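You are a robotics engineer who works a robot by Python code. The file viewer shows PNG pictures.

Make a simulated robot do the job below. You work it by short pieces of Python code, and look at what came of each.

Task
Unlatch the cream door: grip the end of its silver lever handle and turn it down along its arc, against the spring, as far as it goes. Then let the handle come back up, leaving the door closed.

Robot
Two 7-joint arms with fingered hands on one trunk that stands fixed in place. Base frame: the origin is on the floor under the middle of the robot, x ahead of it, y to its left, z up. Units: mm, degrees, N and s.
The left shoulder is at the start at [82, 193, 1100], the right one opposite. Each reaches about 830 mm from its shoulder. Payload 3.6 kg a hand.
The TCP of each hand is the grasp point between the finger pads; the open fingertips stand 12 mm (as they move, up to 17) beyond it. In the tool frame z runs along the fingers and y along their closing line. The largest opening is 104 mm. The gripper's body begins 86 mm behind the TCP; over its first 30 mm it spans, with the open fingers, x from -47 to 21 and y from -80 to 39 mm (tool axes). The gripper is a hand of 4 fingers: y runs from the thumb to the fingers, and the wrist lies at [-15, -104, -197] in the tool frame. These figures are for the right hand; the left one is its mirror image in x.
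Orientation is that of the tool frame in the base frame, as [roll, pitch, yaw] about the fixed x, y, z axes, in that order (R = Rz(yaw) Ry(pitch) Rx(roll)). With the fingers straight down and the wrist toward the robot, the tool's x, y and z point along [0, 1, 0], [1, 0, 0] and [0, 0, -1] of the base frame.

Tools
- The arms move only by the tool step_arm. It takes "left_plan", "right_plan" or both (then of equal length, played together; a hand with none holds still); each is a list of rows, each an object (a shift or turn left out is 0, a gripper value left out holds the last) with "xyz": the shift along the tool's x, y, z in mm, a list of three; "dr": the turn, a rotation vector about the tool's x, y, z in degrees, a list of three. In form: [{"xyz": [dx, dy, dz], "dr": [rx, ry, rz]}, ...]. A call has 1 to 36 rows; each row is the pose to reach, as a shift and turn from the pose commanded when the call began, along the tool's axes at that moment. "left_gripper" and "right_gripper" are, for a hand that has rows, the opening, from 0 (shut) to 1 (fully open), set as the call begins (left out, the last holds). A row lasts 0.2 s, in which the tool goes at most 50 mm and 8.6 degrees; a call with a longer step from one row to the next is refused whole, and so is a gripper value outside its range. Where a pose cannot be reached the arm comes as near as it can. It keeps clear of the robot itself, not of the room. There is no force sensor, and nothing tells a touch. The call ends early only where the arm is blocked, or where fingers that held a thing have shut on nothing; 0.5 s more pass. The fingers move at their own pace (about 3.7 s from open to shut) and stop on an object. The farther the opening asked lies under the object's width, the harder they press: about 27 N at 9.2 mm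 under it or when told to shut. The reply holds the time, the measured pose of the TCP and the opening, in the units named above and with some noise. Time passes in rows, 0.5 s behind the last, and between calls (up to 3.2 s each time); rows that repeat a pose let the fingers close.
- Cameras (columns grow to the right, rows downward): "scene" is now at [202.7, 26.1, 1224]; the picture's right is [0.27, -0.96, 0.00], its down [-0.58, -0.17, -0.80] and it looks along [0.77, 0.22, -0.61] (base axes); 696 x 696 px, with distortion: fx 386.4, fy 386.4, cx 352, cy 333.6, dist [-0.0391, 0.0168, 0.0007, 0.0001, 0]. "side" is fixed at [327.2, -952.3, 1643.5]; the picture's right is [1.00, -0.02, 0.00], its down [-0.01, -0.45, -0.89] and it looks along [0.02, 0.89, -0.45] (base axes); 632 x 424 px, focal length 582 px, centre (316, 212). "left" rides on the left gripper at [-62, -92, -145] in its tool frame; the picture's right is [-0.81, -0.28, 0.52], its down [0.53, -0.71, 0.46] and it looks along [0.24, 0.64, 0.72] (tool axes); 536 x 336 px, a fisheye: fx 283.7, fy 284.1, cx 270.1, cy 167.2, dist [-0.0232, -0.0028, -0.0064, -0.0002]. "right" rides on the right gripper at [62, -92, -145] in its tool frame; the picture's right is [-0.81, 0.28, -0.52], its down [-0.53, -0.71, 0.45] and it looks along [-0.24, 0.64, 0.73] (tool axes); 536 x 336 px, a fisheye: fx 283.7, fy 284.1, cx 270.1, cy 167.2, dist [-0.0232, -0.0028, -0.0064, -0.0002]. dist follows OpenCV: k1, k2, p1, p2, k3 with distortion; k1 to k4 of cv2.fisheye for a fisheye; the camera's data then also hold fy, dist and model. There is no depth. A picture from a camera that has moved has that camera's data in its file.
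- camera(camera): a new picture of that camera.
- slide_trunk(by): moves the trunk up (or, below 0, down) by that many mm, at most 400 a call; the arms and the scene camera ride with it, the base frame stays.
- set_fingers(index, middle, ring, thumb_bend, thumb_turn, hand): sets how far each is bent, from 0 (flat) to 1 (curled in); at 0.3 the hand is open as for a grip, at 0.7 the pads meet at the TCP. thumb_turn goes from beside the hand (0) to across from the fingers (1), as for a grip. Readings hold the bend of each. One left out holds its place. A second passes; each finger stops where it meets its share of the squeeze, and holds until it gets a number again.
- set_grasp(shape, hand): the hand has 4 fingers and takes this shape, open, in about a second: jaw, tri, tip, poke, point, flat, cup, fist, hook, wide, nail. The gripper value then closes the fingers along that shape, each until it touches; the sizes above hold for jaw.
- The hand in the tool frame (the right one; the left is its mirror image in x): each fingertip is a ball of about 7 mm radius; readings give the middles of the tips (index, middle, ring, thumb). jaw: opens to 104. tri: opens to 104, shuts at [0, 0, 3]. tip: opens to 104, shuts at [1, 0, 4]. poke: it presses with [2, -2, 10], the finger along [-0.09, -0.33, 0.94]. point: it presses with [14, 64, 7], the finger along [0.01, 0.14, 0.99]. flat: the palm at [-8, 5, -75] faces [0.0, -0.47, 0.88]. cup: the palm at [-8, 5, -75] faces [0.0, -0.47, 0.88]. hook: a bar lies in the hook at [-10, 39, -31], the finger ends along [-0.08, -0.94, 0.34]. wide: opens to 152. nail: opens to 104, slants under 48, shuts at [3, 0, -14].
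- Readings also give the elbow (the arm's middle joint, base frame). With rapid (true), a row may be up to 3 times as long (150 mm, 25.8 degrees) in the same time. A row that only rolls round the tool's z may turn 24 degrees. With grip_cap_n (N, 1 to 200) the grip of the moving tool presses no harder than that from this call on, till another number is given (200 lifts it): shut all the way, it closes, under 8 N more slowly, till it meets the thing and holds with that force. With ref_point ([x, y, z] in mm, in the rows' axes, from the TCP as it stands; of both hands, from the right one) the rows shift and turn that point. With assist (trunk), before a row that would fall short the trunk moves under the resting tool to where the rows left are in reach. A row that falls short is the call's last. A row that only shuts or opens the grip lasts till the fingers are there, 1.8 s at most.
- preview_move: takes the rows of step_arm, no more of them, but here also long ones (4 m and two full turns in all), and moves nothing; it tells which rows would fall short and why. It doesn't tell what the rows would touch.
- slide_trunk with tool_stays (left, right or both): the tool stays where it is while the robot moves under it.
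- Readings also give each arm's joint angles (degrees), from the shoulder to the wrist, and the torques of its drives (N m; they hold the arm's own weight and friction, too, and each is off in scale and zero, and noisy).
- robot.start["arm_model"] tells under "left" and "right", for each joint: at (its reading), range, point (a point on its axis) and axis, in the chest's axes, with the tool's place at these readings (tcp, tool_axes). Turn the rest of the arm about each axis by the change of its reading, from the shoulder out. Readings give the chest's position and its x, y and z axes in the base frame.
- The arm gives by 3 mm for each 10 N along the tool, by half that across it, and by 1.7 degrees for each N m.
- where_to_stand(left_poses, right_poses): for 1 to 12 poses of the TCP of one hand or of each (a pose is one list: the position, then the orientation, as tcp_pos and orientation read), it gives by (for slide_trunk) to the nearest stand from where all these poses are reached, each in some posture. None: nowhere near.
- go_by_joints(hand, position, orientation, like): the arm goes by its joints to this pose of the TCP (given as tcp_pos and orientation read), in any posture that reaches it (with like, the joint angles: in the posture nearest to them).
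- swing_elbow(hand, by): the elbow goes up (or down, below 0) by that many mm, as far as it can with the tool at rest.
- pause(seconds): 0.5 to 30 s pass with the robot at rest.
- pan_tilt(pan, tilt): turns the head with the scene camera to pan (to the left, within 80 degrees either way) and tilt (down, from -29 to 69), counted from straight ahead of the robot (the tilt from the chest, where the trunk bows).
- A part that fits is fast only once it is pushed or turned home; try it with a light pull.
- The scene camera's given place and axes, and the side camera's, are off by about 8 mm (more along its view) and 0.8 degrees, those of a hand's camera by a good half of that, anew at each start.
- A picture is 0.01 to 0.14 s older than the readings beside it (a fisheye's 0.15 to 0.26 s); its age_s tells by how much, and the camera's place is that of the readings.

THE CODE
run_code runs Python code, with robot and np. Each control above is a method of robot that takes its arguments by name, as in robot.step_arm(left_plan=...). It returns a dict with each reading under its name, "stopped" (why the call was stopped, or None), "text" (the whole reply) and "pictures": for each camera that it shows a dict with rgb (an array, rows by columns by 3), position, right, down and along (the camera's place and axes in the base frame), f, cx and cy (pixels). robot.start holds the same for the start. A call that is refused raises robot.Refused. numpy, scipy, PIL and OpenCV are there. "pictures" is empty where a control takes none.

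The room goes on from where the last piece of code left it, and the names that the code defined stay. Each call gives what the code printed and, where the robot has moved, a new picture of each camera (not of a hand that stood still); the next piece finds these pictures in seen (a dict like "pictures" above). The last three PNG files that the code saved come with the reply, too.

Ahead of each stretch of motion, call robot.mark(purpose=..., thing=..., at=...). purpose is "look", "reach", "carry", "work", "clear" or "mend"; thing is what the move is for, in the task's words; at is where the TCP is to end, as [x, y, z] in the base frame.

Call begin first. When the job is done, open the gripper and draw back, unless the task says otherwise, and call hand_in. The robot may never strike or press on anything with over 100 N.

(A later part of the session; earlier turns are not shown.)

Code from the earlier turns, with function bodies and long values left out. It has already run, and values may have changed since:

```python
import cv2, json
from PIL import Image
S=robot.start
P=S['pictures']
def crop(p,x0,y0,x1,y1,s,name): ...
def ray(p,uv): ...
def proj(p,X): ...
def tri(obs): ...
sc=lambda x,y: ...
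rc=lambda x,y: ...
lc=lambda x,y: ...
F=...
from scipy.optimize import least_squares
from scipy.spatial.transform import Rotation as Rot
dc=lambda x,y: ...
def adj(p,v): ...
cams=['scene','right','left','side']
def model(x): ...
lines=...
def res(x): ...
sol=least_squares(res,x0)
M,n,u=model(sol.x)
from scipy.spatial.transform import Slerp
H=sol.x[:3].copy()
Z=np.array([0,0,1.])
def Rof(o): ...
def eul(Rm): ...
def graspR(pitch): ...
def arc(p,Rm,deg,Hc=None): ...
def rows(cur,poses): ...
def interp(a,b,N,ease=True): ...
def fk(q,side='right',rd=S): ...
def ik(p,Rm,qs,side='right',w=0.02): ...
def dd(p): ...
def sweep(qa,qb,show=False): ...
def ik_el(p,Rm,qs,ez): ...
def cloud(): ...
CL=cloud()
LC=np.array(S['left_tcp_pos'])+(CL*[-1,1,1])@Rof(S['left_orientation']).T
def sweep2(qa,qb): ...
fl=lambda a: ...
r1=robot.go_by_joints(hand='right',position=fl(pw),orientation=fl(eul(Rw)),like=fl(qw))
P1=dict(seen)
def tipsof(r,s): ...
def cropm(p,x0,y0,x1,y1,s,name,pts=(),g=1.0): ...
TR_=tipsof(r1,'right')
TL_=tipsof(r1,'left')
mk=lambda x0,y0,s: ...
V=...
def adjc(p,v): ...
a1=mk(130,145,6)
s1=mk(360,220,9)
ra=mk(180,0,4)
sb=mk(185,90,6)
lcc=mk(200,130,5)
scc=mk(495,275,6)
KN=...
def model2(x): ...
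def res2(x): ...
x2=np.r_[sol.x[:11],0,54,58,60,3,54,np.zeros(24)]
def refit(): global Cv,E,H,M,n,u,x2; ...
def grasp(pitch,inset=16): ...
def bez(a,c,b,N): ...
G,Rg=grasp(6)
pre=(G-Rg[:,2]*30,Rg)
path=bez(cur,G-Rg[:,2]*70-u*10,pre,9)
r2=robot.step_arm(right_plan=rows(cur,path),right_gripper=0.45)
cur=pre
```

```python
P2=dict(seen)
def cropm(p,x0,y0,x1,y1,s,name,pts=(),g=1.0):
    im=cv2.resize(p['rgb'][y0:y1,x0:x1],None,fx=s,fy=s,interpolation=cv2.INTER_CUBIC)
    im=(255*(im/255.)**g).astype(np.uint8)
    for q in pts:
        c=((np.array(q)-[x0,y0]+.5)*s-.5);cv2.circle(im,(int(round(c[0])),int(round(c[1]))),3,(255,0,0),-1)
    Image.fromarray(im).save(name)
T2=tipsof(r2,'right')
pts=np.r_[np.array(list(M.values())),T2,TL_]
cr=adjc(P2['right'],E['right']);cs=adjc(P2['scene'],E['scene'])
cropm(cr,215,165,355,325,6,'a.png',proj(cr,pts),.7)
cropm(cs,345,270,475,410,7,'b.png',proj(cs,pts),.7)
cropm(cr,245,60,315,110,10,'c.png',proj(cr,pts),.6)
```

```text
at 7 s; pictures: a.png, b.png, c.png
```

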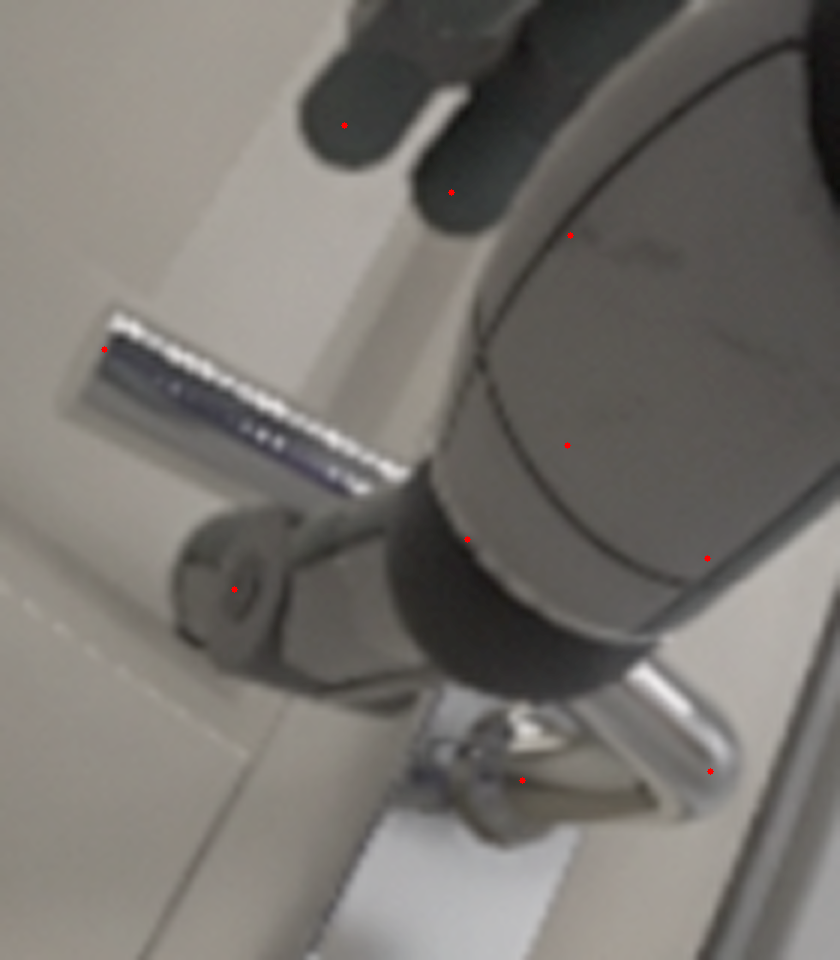

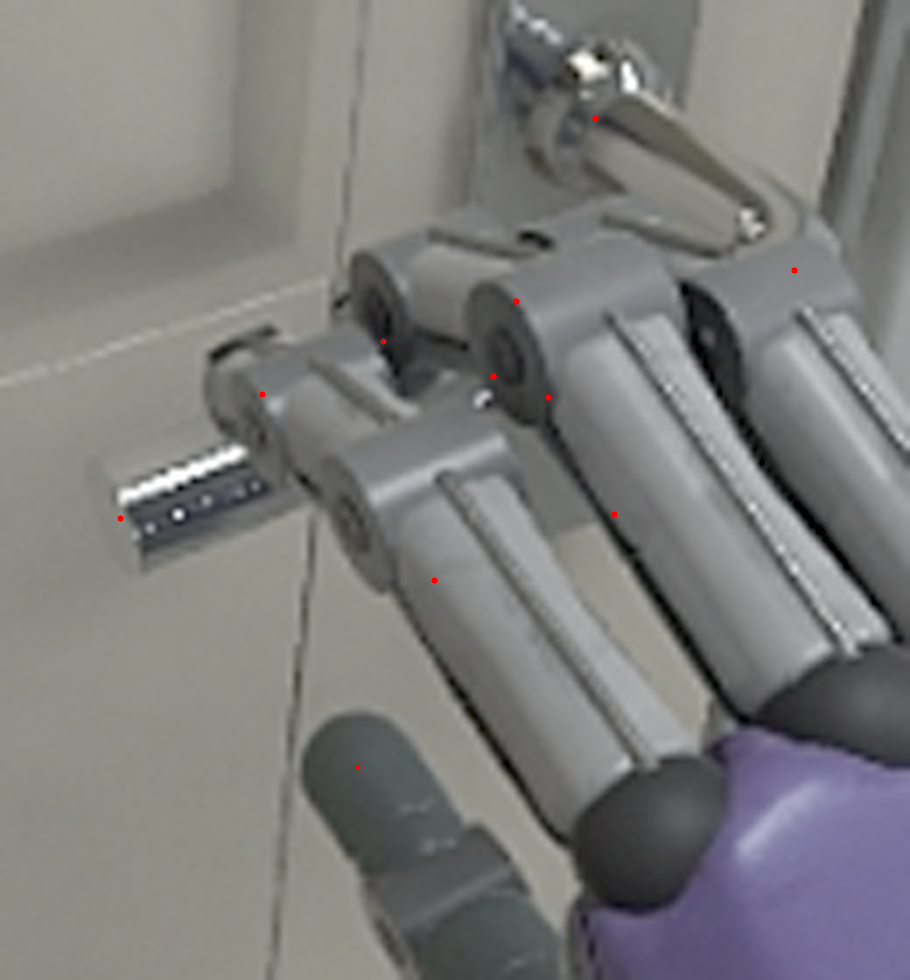

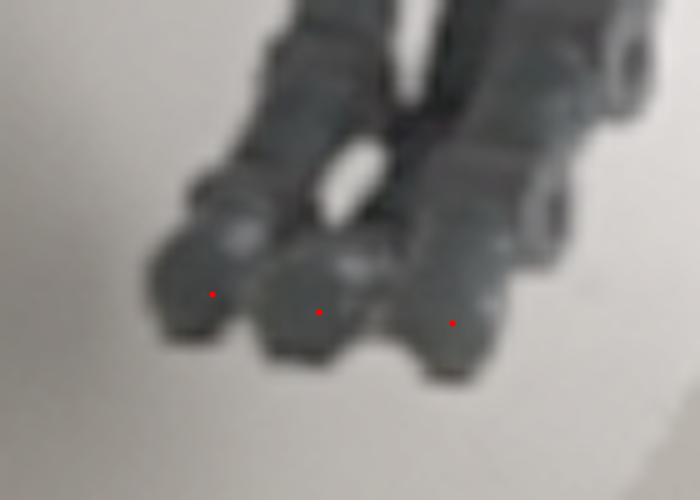

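```python
V['r2']=('right',P2['right']);V['s2']=('scene',P2['scene'])
a2=mk(215,165,6);b2=mk(345,270,7);c2=mk(245,60,10)
F['end']['r2']=a2(88,355);F['elbow']['r2']=a2(692,770);F['hub']['r2']=a2(503,778);F['end']['s2']=b2(119,515)
KN+=[('r2',T2[0],a2(353,117),.7),('r2',T2[1],a2(463,184),.7),('r2',TL_[0],c2(450,322),1),('r2',TL_[1],c2(308,308),1),('r2',TL_[2],c2(198,285),1),('s2',T2[3],b2(357,765),1)]
refit()
G,Rg2=grasp(6);print(G,eul(Rg2),cur[1].T@(G-cur[0]))
print('dia',np.linalg.norm(ray(Cv['r2'],a2(120,298))[1]-ray(Cv['r2'],a2(58,412))[1])*np.linalg.norm(M['end']-Cv['r2']['position']))
```

```text
[ 583.8   49.7 1019.3   44.6   19.8   60.    87.3   51.3  114.9    0.2    2.1   -3.1   49.6   54.4   60.7    5.1   55.8] 
 [0.6 0.6 0.8 0.3 0.2 0.7 0.8 1.5 0.5 1.3 0.8 0.8 0.9 0.9 0.9 1.2 1.3] 45.53392205659709
[[-6.36 -7.64 -5.45  0.34  0.5  -0.25]
 [ 0.66  0.12 -8.46  0.17 -0.11  0.41]
 [ 0.8  -1.96  2.58 -0.04 -0.19  0.29]
 [ 0.61  0.7  11.54 -0.07  0.18  0.31]]
[ 1.3 -0.3  0.1 -0.6  0.7  1.  -0.9  0.9 -0.3  0.1 -1.4 -0.3  0.1  0.4  0.1 -2.4  0.  -0.4  0.1 -0.1  0.1 -0.2  0.2 -0.4 -0.1  0.2 -1.   0.4  1.
  0.  -0.4  0.2  0.1 -0.2 -0.6 -0.5  0.1 -0.4 -0.9  0.1  1.9 -0.4 -0.   1.4  2.6  0.1 -0.6  0.7  2.3 -0.8 -0.4  0.6 -0.6 -0.3 -0.6 -0.2 -1.4 -0.1
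 -2.5  1.1  1.4  0.4 -0.4  0.5 -0.4 -1.1 -0.6  0.9 -0.1 -0.2  0.6  0.6  1.3  0.2 -0.4 -0.1  0.5  0.3 -1.  -0.   1.2  0.5 -0.5  0.2  0.4 -0.9  0.6
  1.2 -0.8 -0.9  0.   0.1  0.7 -0.4  1.2 -0.9 -1.9 -0.6 -0.4 -0.9 -0.2 -0.4 -0.4  0.5  0.3  0.   0.8 -0.3  0.1 -0.2 -0.1 -0.2  1.  -0.4 -0.2 -0.3
  1.  -0.5 -0.5 -0.8 -1.5  0.6 -2.4  0.7  0.1 -0.3  1.1 -0.   1.3  0.6  0.6 -0.2 -1.1 -1.3 -0.6  0.6  0.8 -0.4  0.2  0.  -1.7  0.5 -0.3  1.3  0.2
 -0.6  0.5 -0.1 -0.6  0.9  0.1  0.1  1.3 -0.1  0.3  0.5 -0.  -0.9  0.6  0.4]
{'TL': array([ 569.9,   63.8, 1079.3]), 'TR': array([ 597.8,   35.5, 1079.3]), 'BL': array([569.9,  63.8, 932.1]), 'BR': array([597.8,  35.5, 932.1]), 'hub': array([ 583.7,   49.5, 1019.3]), 'elbow': array([ 547.4,   16.6, 1019.3]), 'end': array([ 467.8,   96.6, 1016.2]), 'key': array([583.8,  49.7, 964.9]), 'mid': array([ 501.5,   53.7, 1024.4])}
[ 477.56744407   84.12936044 1018.61335329] [ 95.45877571   8.58793438 131.37003447] [ 0.50941203 -0.90296668 31.2619514 ]
dia 16.281801188515857
at 7 s; pictures: none, as the robot has not moved
```

```python
Gp=G+Rg[:,2]*0.5
robot.mark(purpose='reach',thing='end of the silver lever handle',at=fl(Gp))
r3=robot.step_arm(right_plan=rows(cur,interp(cur,(Gp,Rg),4)),right_gripper=0.28);cur=(Gp,Rg)
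def show(r):
    print('t',r['time_s'],r['stopped'])
    for k in('tcp_pos','orientation','finger_gap','bend','fingertips','joint angles','joint torques'):print('  ',k,r['right_'+k])
    print('   err tool',np.round(cur[1].T@(np.array(r['right_tcp_pos'])-cur[0]),1),np.round(np.degrees(Rot.from_matrix(cur[1].T@Rof(r['right_orientation'])).as_rotvec()),1))
show(r3)
r4=robot.step_arm(right_plan=rows(cur,[cur]),right_gripper=0.0);show(r4)
```

```text
t 8.6 None
   tcp_pos [477.7, 84.6, 1017.9]
   orientation [95.7, 8.0, 131.9]
   finger_gap 30.5
   bend [0.59, 0.59, 0.59, 0.58, 1.0]
   fingertips [[6.2, 20.9, 4.0], [-11.6, 21.0, 3.5], [-26.6, 22.3, -0.2], [-0.5, -23.3, 3.4]]
   joint angles [96.2, 37.3, -96.2, 125.0, -74.1, -55.4, 114.0]
   joint torques [10.35, 1.23, 7.85, 3.29, -0.58, -0.6, -0.18]
   err tool [ 0.4 -0.6 -0. ] [ 0.1  0.1 -0. ]
t 10.3 None
   tcp_pos [478.0, 84.9, 1017.8]
   orientation [95.7, 8.2, 131.8]
   finger_gap 10.2
   bend [0.67, 0.67, 0.67, 0.65, 1.0]
   fingertips [[4.8, 11.3, 3.5], [-10.9, 11.0, 2.7], [-27.1, 12.4, 0.6], [-0.2, -12.6, 1.9]]
   joint angles [96.3, 37.3, -96.2, 124.9, -74.0, -55.2, 113.9]
   joint torques [10.74, 1.33, 7.84, 2.95, -0.71, -0.66, 0.01]
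   err tool [ 0.4 -0.7  0.4] [ 0.1 -0.  -0.2]
at 10 s; pictures: scene, right, side
```

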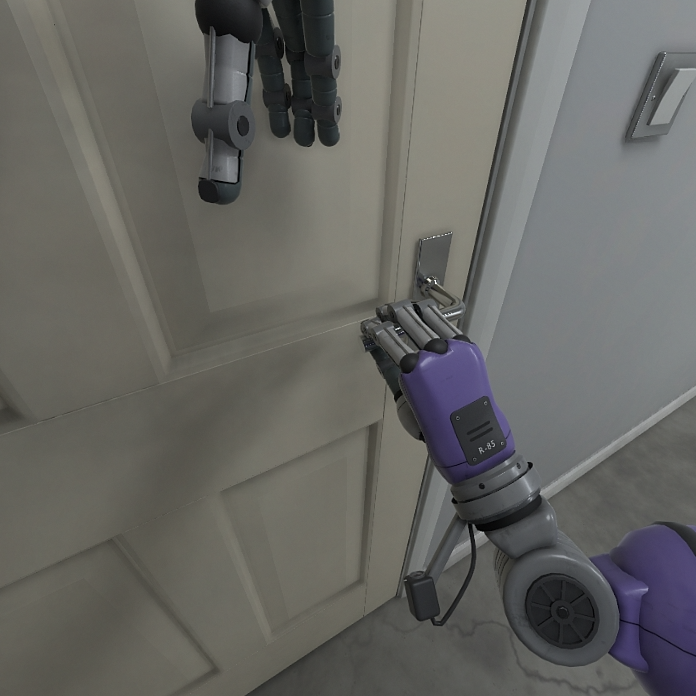

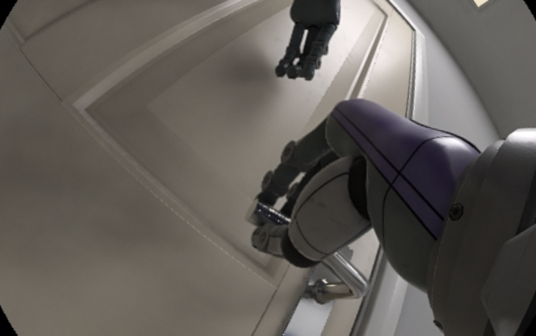

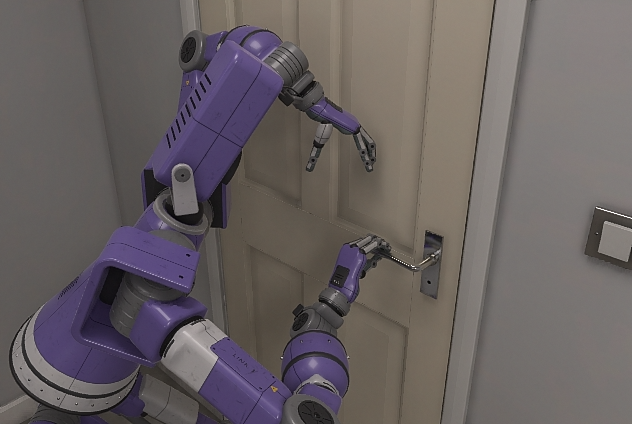

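```python
P4=dict(seen)
def views(Pp,r,deg=None):
    pts=tipsof(r,'right')
    if deg is not None:pts=np.array([arc(M[k],np.eye(3),deg)[0] for k in('end','mid','elbow','hub')]+[M[k] for k in('TL','TR','BL','BR','key')])
    cr=adjc(Pp['right'],E['right']);cs=adjc(Pp['scene'],E['scene']);cd=adjc(Pp['side'],E['side'])
    cropm(cr,230,160,390,320,6,'a.png',proj(cr,pts),.7)
    cropm(cs,335,220,515,440,5,'b.png',proj(cs,pts),.7)
    cropm(cd,340,215,470,325,8,'c.png',proj(cd,pts),.7)
views(P4,r4,0)
```

```text
at 10 s; pictures: a.png, b.png, c.png
```

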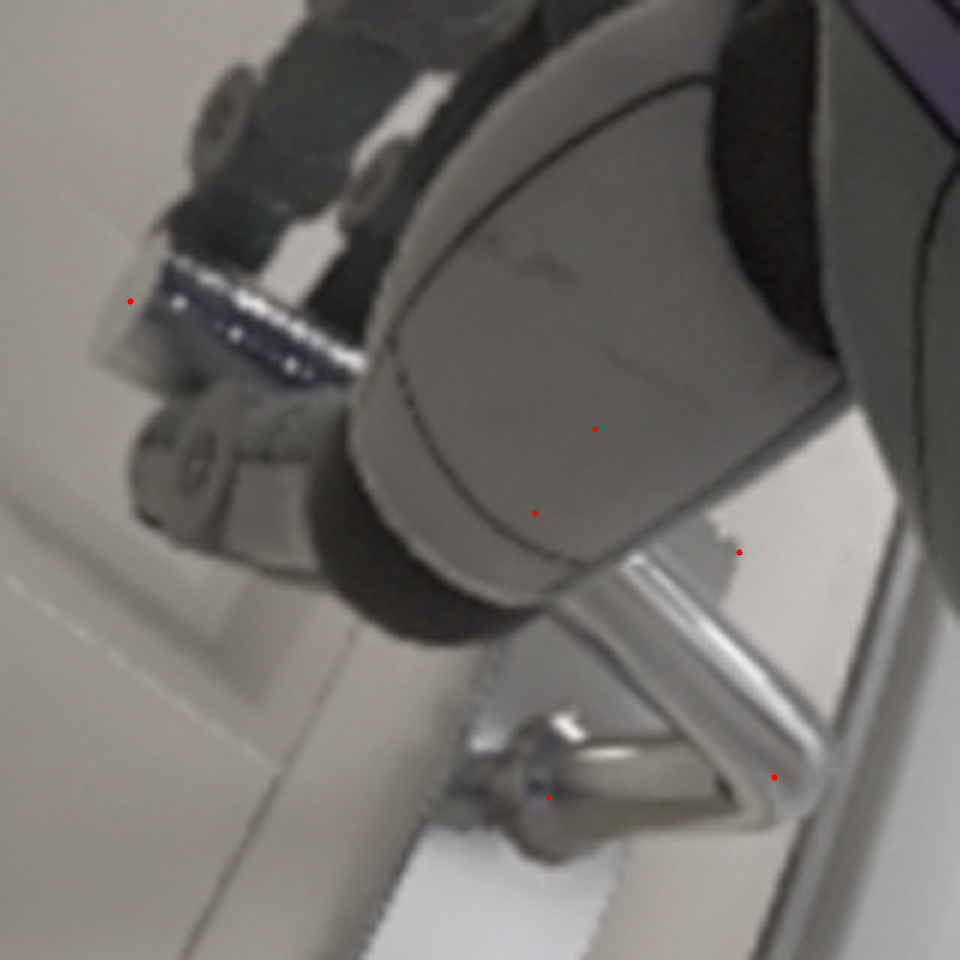

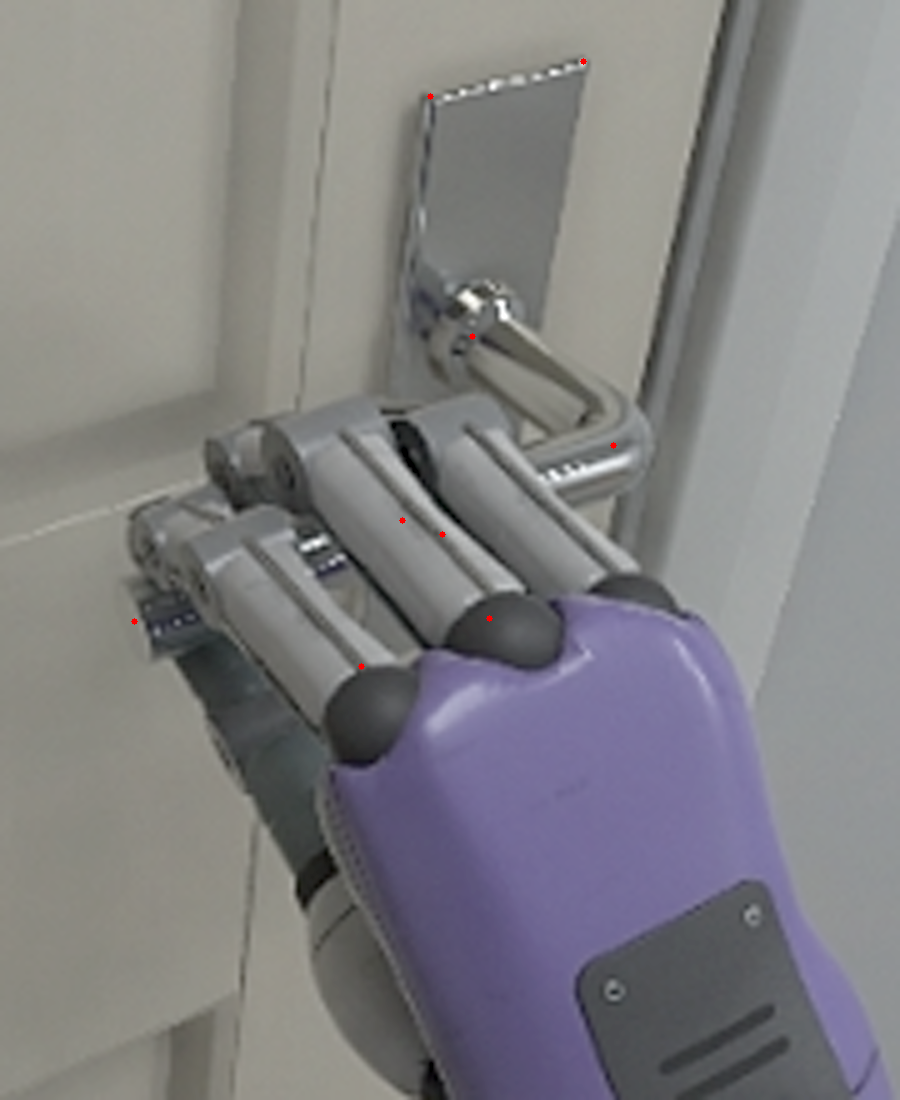

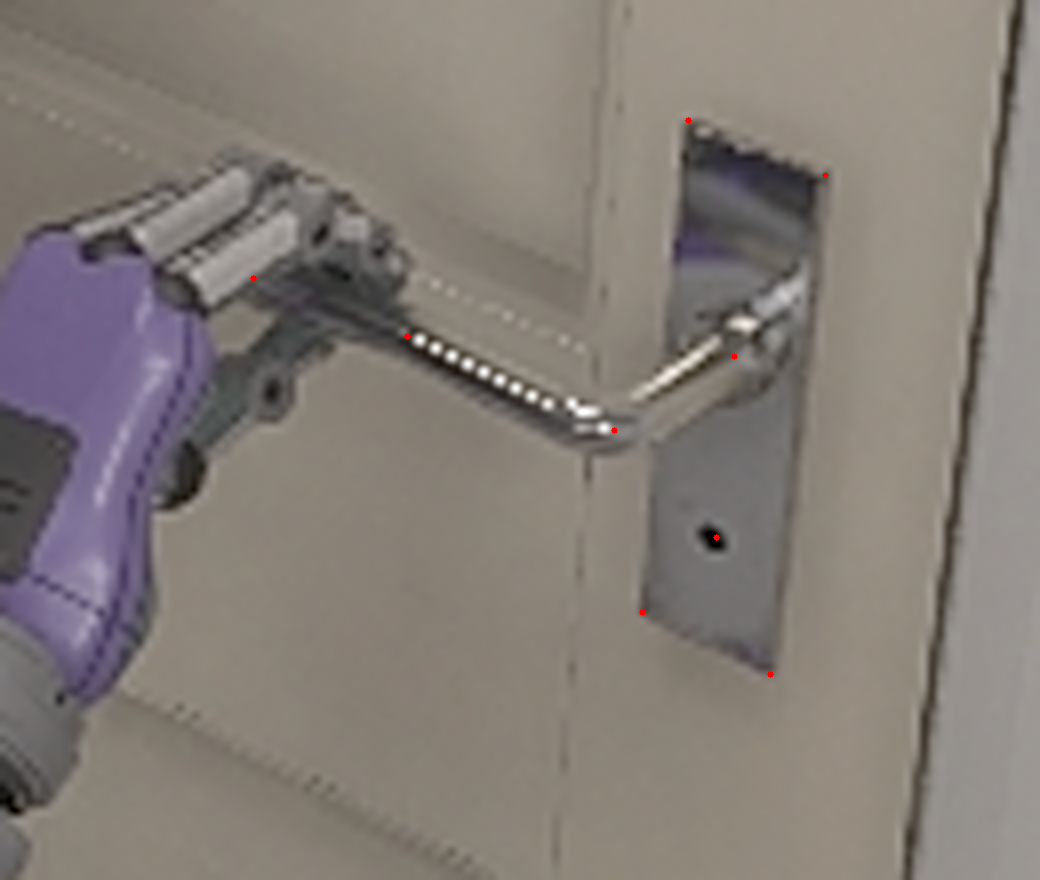

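```python
# gravity model from the free readings, for a rough load estimate
def greg(r):
    q=np.array(r['right_joint angles']);t,Rm,pt,ax=fk(q,'right',r)
    ms=[(pt[3],3),(0.5*(pt[4]+pt[5]),5),(pt[6],6),(t+Rm@np.array([-10,-30,-100.]),7)]
    A=np.zeros((7,len(ms)))
    for k,(p,nj) in enumerate(ms):
        for j in range(nj):A[j,k]=ax[j]@np.cross((p-pt[j])/1000,[0,0,9.81])
    J=np.array([np.cross(ax[j],(t-pt[j])/1000) for j in range(7)])
    return A,J
free=[S,r1,r2,r3,r4]
mg=np.linalg.lstsq(np.vstack([greg(r)[0] for r in free]),np.concatenate([r['right_joint torques'] for r in free]),rcond=None)[0]
print(mg,[np.round(np.array(r['right_joint torques'])-greg(r)[0]@mg,2) for r in free])
off=np.mean([np.array(r['right_joint torques'])-greg(r)[0]@mg for r in(r2,r3,r4)],axis=0)
def ang(p):
    d=np.array(p)-H;return np.degrees(np.arctan2(-d[2],d@u))
def load(r):
    A,J=greg(r);w=1/np.array([.3,.3,.3,.3,.12,.12,.1])
    f=np.linalg.lstsq(J*w[:,None],(np.array(r['right_joint torques'])-A@mg-off)*w,rcond=None)[0]
    a=np.radians(ang(r['right_tcp_pos']));rad=u*np.cos(a)-Z*np.sin(a);tan=-u*np.sin(a)-Z*np.cos(a)
    print('   force tan,rad,n',np.round([f@tan,f@rad,f@n],1),' tcp angle',round(ang(r['right_tcp_pos'])-ang(r4['right_tcp_pos']),1),'tips',np.round([ang(a)-ang(b) for a,b in zip(tipsof(r,'right'),tipsof(r4,'right'))],1),'dn',np.round((tipsof(r,'right')-tipsof(r4,'right'))@n,1))
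load(r4)
A0=0
def turn(to,N):
    global cur,A0
    ts=np.arange(1,N+1)/N
    if N>3:ts=0.5*ts+0.5*ts*ts*(3-2*ts)
    path=[arc(Gp,Rg,A0+(to-A0)*t) for t in ts]
    robot.mark(purpose='work',thing='silver lever handle',at=fl(path[-1][0]))
    r=robot.step_arm(right_plan=rows(cur,path));cur=path[-1];A0=to;show(r);load(r);return r
r5=turn(28,8)
```

```text
[ 0.68766917  3.56598938 -2.09532556  1.96044964] [array([-0.44,  0.52,  0.91,  0.19, -0.07,  0.05, -0.18]), array([-1.82,  0.62,  1.21, -0.29,  0.04,  0.04, -0.14]), array([ 0.3 ,  1.63,  0.83,  0.11,  0.01,  0.23, -0.13]), array([-0.67,  1.37,  0.95, -0.11,  0.07,  0.02, -0.26]), array([-0.3 ,  1.47,  0.92, -0.44, -0.06, -0.04, -0.07])]
   force tan,rad,n [-0.1 -0.2  0. ]  tcp angle 0.0 tips [0. 0. 0. 0.] dn [0. 0. 0. 0.]
t 12.3 None
   tcp_pos [486.5, 76.8, 973.3]
   orientation [93.8, 36.1, 131.2]
   finger_gap 8.7
   bend [0.66, 0.67, 0.67, 0.65, 1.0]
   fingertips [[9.0, 10.5, 4.4], [-10.6, 10.8, 3.6], [-27.1, 12.4, 0.6], [1.6, -12.0, 2.2]]
   joint angles [101.2, 41.0, -103.9, 117.4, -93.1, -46.7, 111.8]
   joint torques [10.08, 2.43, 6.25, 2.18, 0.08, -0.36, -0.09]
   err tool [-0.3  1.3  0.6] [-0.1  0.  -0.2]
   force tan,rad,n [ 3.4  1.1 -0.6]  tcp angle 26.8 tips [27.8 26.9 26.4 26.5] dn [1.3 1.2 0.3 0.9]
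at 12 s; pictures: scene, right, side
```

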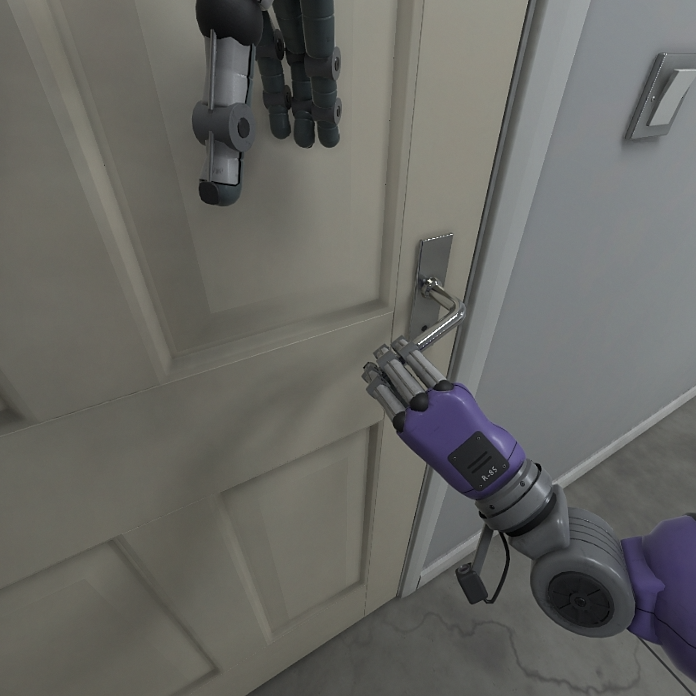

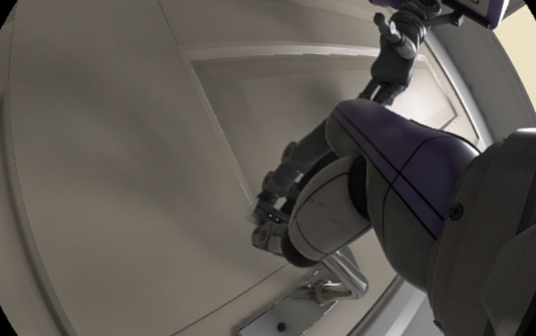

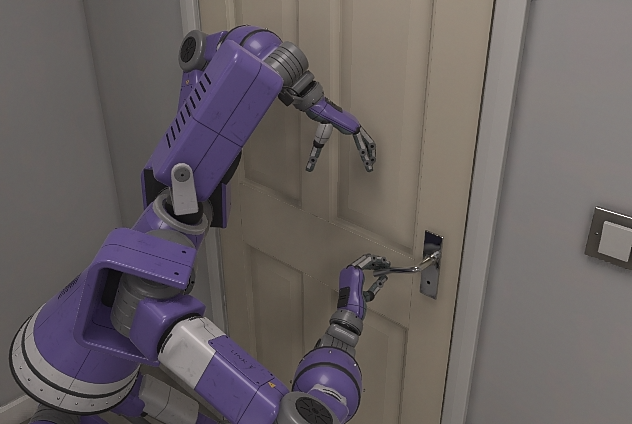

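```python
P5=dict(seen);views(P5,r5,26.8)
```

```text
at 12 s; pictures: a.png, b.png, c.png
```

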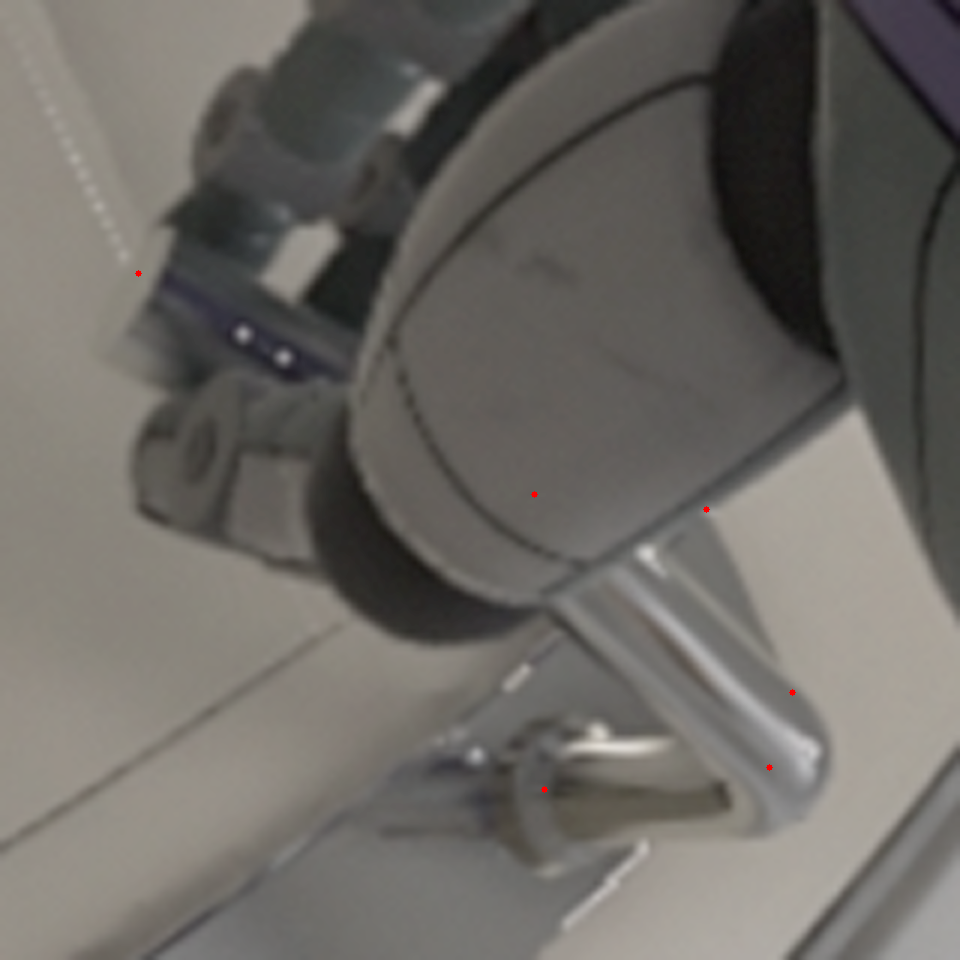

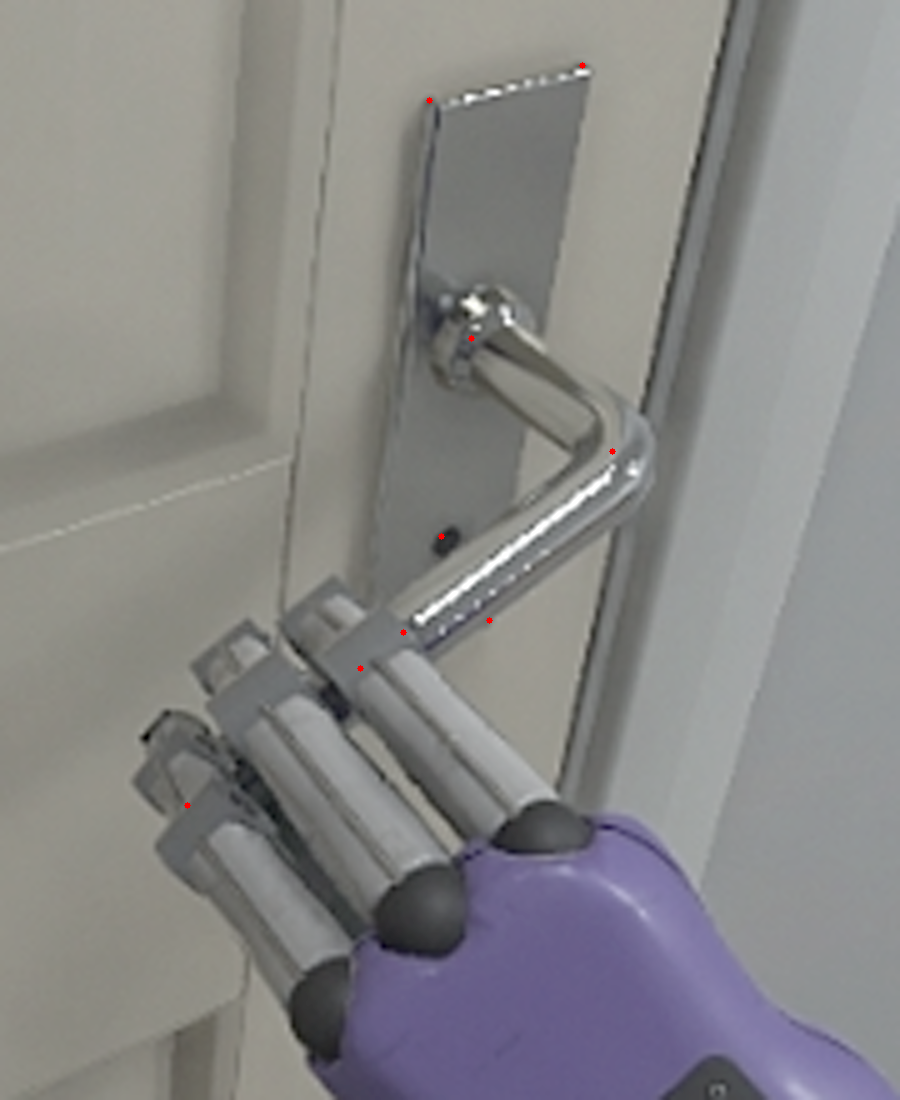

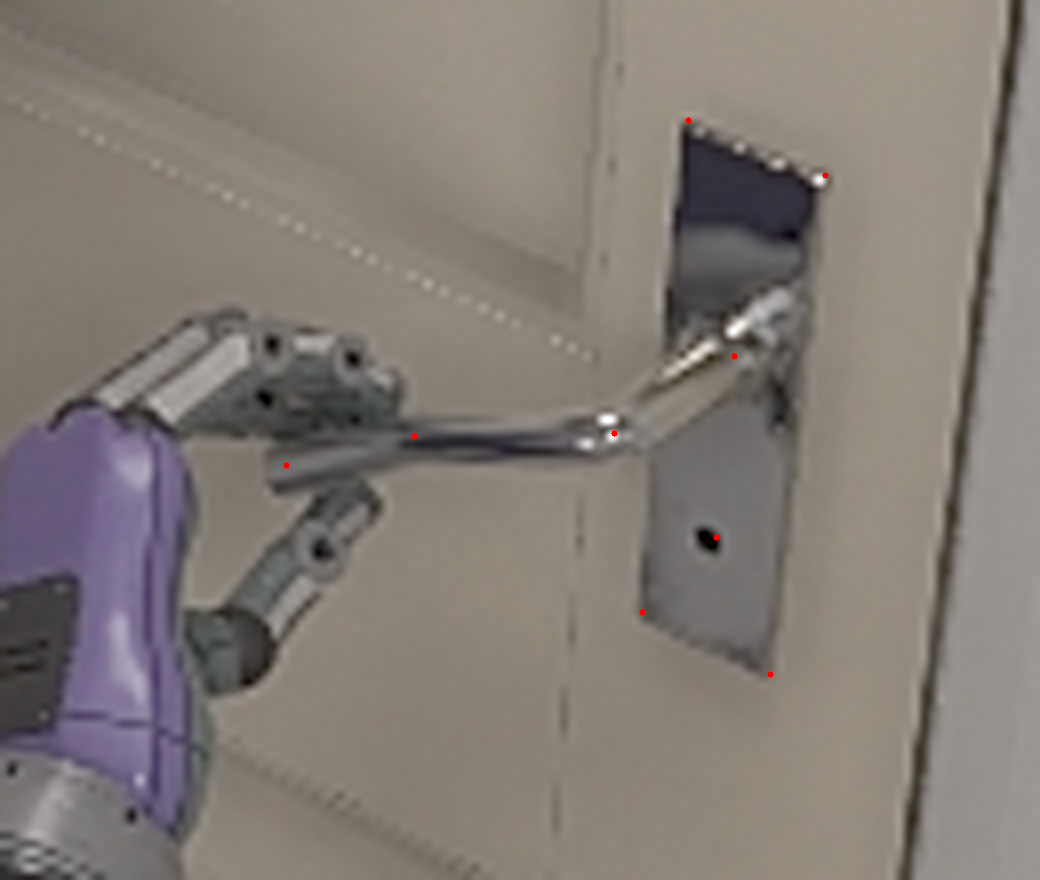

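```python
def gray(p):return cv2.GaussianBlur(cv2.cvtColor(p['rgb'],cv2.COLOR_RGB2GRAY).astype(np.float32),(0,0),0.9)
from scipy.ndimage import map_coordinates
def reg(pa,pb,boxes,dirs=None):
    a,b=gray(pa),gray(pb)
    def r(v):
        o=[]
        for (x0,y0,x1,y1) in boxes:
            yy,xx=np.mgrid[y0:y1,x0:x1];A=a[y0:y1,x0:x1].ravel()
            d=v if dirs is None else dirs[0]+v[0]*dirs[1]((x0+x1)/2,(y0+y1)/2)
            B=map_coordinates(b,[yy+d[1],xx+d[0]],order=3,prefilter=False).ravel()
            X=np.c_[B,np.ones_like(B),xx.ravel()-x0,yy.ravel()-y0];o.append(A-X@np.linalg.lstsq(X,A,rcond=None)[0])
        return np.concatenate(o)
    return least_squares(r,np.ones(2 if dirs is None else 1)*0.3,diff_step=0.02,x_scale=1.0,jac=lambda v:np.array([(r(v+e*.05)-r(v-e*.05))/.1 for e in np.eye(len(v))]).T).x
def flow(c):
    def f(x,y):
        o,d=ray(c,(x,y));X=o+d*((H-o)@n)/(d@n);return proj(c,X+n)[0]-proj(c,X)[0]
    return f
def door(Pp):
    s=reg(P1['side'],Pp['side'],[(400,60,440,200),(424,275,440,300)],(np.zeros(2),flow(Cv['side'])))
    b=reg(P1['scene'],Pp['scene'],[(620,45,690,145)])
    c=reg(P1['scene'],Pp['scene'],[(410,225,458,250),(375,150,415,290)],(b,flow(Cv['scene'])))
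    print('door shift along n: side',np.round(s,2),'scene',np.round(c,2),'bg',np.round(b,2))
for Pp in(P2,P4,P5):door(Pp)
```

```text
door shift along n: side [-0.03] scene [0.16] bg [ 0.26 -0.28]
door shift along n: side [-0.68] scene [-0.98] bg [-0.1   0.37]
door shift along n: side [-2.1] scene [-2.94] bg [-0.59  1.05]
at 12 s; pictures: none, as the robot has not moved
```

```python
D0=0.
def turn(to,N,dn=None):
    global cur,A0,D0
    dn=D0 if dn is None else dn
    ts=np.arange(1,N+1)/N
    if N>3:ts=0.5*ts+0.5*ts*ts*(3-2*ts)
    path=[arc(Gp+n*(D0+(dn-D0)*min(1,(i+1)/min(N,2))),Rg,A0+(to-A0)*t) for i,t in enumerate(ts)]
    robot.mark(purpose='work',thing='silver lever handle',at=fl(path[-1][0]))
    r=robot.step_arm(right_plan=rows(cur,path));cur=path[-1];A0=to;D0=dn;show(r);load(r);return r
r6=turn(37,3,1.5)
```

```text
t 13.2 None
   tcp_pos [493.0, 70.2, 961.3]
   orientation [92.8, 44.9, 130.4]
   finger_gap 8.6
   bend [0.66, 0.67, 0.67, 0.65, 1.0]
   fingertips [[9.0, 10.5, 4.4], [-10.6, 10.8, 3.6], [-27.1, 12.4, 0.6], [1.6, -12.0, 2.2]]
   joint angles [103.0, 41.6, -105.7, 114.9, -98.5, -44.2, 110.8]
   joint torques [10.2, 2.85, 5.79, 1.36, 0.07, -0.29, -0.09]
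   err tool [-1.8  1.3 -0.9] [-0.2 -0.2  0. ]
   force tan,rad,n [ 4.1  1.6 -1. ]  tcp angle 35.6 tips [36.6 35.6 35.  35.4] dn [1.3 1.1 0.2 0.9]
at 13 s; pictures: scene, right, side
```

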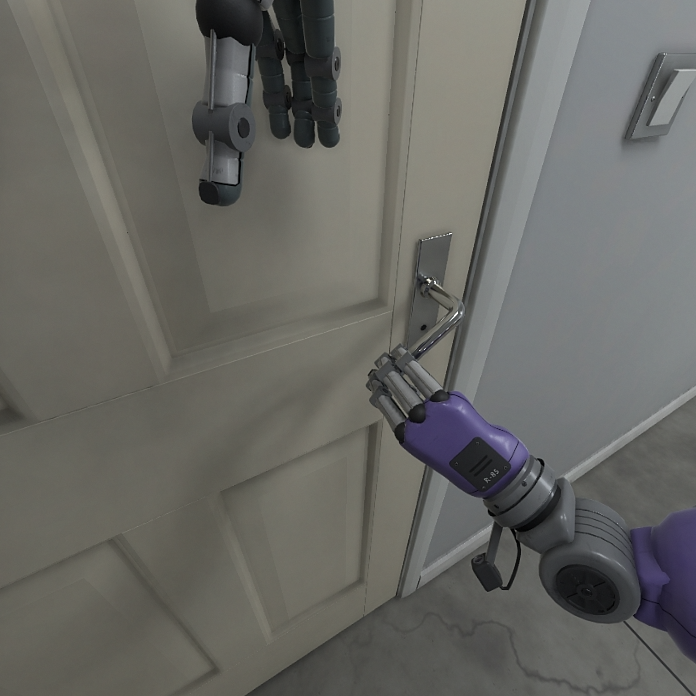

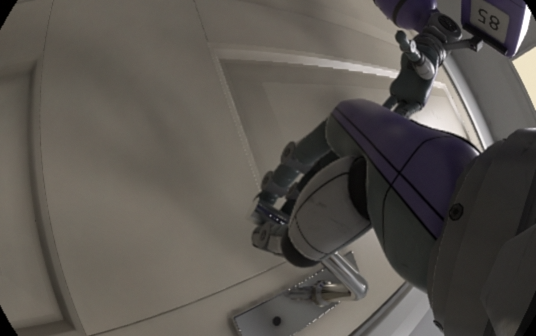

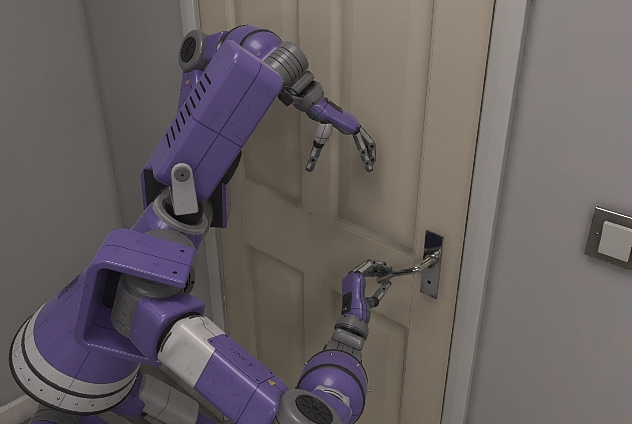

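```python
P6=dict(seen);door(P6);views(P6,r6,ang(r6['right_tcp_pos'])-ang(r4['right_tcp_pos']))
```

```text
door shift along n: side [-0.38] scene [-1.36] bg [-0.69  1.07]
at 13 s; pictures: a.png, b.png, c.png
```

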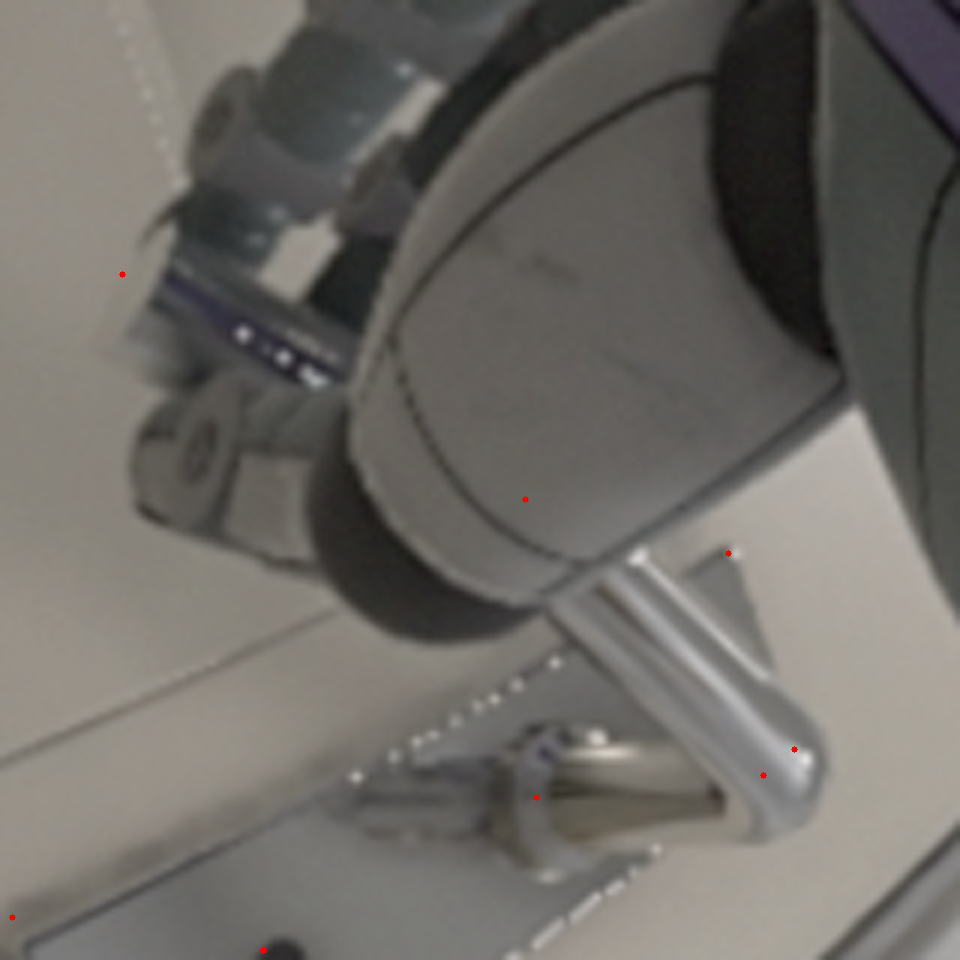

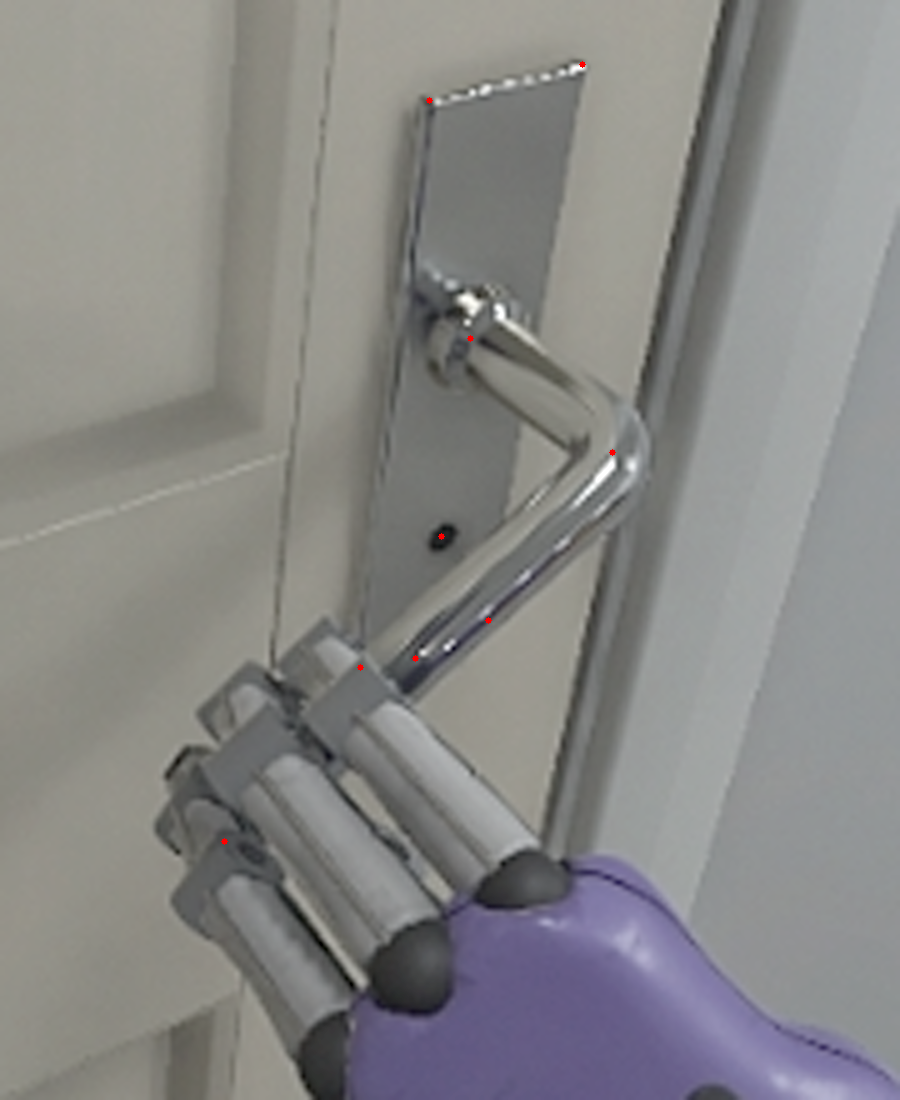

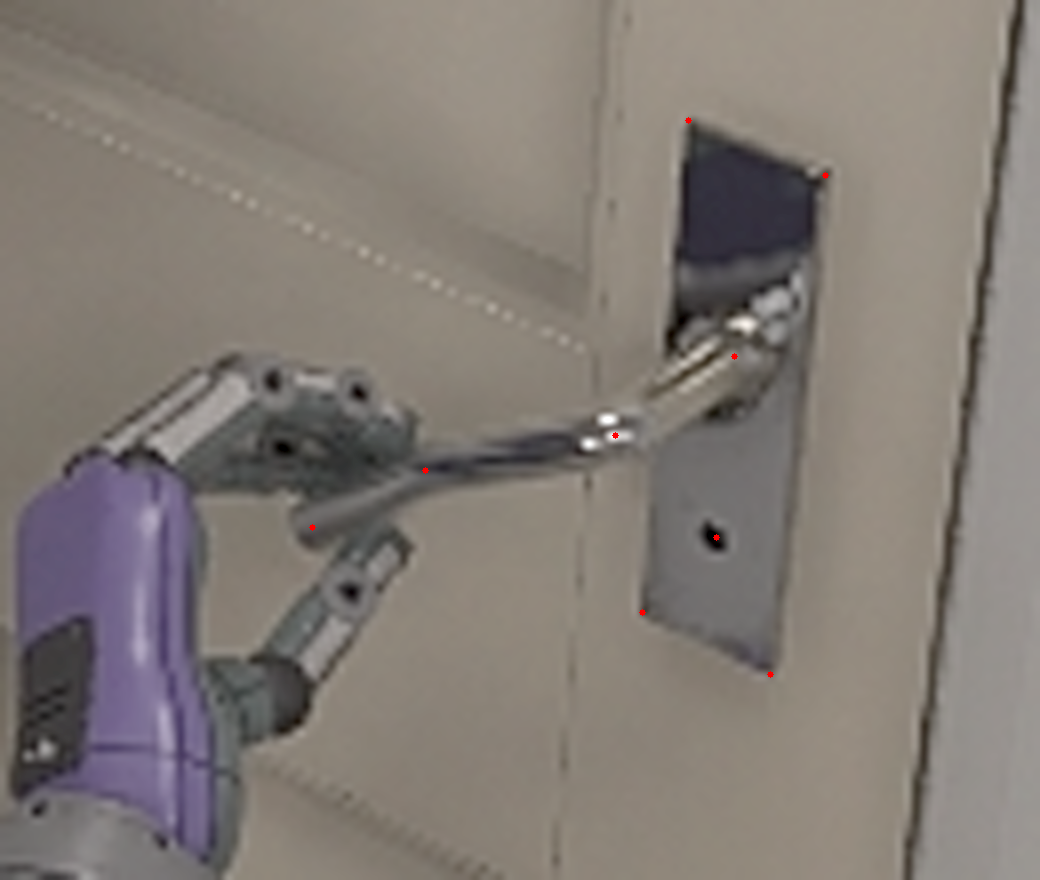

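```python
def state(r):
    A,J=greg(r);w=1/np.array([.3,.3,.3,.3,.12,.12,.1])
    f=np.linalg.lstsq(J*w[:,None],(np.array(r['right_joint torques'])-A@mg-off)*w,rcond=None)[0]
    a=np.radians(ang(r['right_tcp_pos']));tan=-u*np.sin(a)-Z*np.cos(a)
    lag=(cur[1].T@(np.array(r['right_tcp_pos'])-cur[0]))[1]
    fy=np.mean(np.array(r['right_fingertips'])[:,1]-np.array(r6['right_fingertips'])[:,1])
    return f@tan,lag,fy
log=[]
while A0<60:
    r=turn(A0+4,2);log.append(r);ft,lag,fy=state(r);print('   >>',A0,round(ft,1),round(lag,1),round(fy,1))
    if r['stopped'] or ft>9 or lag+fy>2.8 or abs(r['right_finger_gap']-8.6)>1.5:break
```

```text
t 14.0 None
   tcp_pos [495.8, 69.1, 955.4]
   orientation [92.3, 49.1, 130.2]
   finger_gap 8.7
   bend [0.66, 0.67, 0.67, 0.65, 1.0]
   fingertips [[4.9, 11.9, 3.7], [-10.6, 10.8, 3.6], [-27.1, 12.4, 0.6], [-0.5, -12.1, 2.2]]
   joint angles [103.9, 41.9, -106.6, 113.8, -101.0, -43.0, 110.5]
   joint torques [10.9, 2.62, 6.49, 0.18, 0.45, -0.5, 0.05]
   err tool [-0.4  2.2  0.2] [-0.3 -0.1 -0.2]
   force tan,rad,n [4.3 0.7 3.1]  tcp angle 39.3 tips [39.1 39.3 38.8 39. ] dn [1.7 2.4 1.4 2. ]
   >> 41 4.3 2.2 0.3
t 14.8 None
   tcp_pos [497.3, 67.3, 952.1]
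   orientation [91.6, 53.0, 129.8]
   finger_gap 8.5
   bend [0.65, 0.66, 0.67, 0.66, 1.0]
   fingertips [[2.9, 12.7, 3.9], [-11.1, 11.8, 4.3], [-27.1, 12.4, 0.6], [0.8, -11.6, 1.0]]
   joint angles [105.2, 42.3, -107.5, 113.0, -103.5, -41.9, 110.5]
   joint torques [9.1, 4.59, 5.27, -1.29, 1.14, 0.14, -0.08]
   err tool [-0.5  5.1 -0.3] [-0.5 -0.1 -0.1]
   force tan,rad,n [9.2 1.3 1.9]  tcp angle 41.6 tips [40.8 40.9 40.7 41. ] dn [1.7 2.9 1.2 0.8]
   >> 45 9.2 5.1 0.9
at 15 s; pictures: scene, right, side
```

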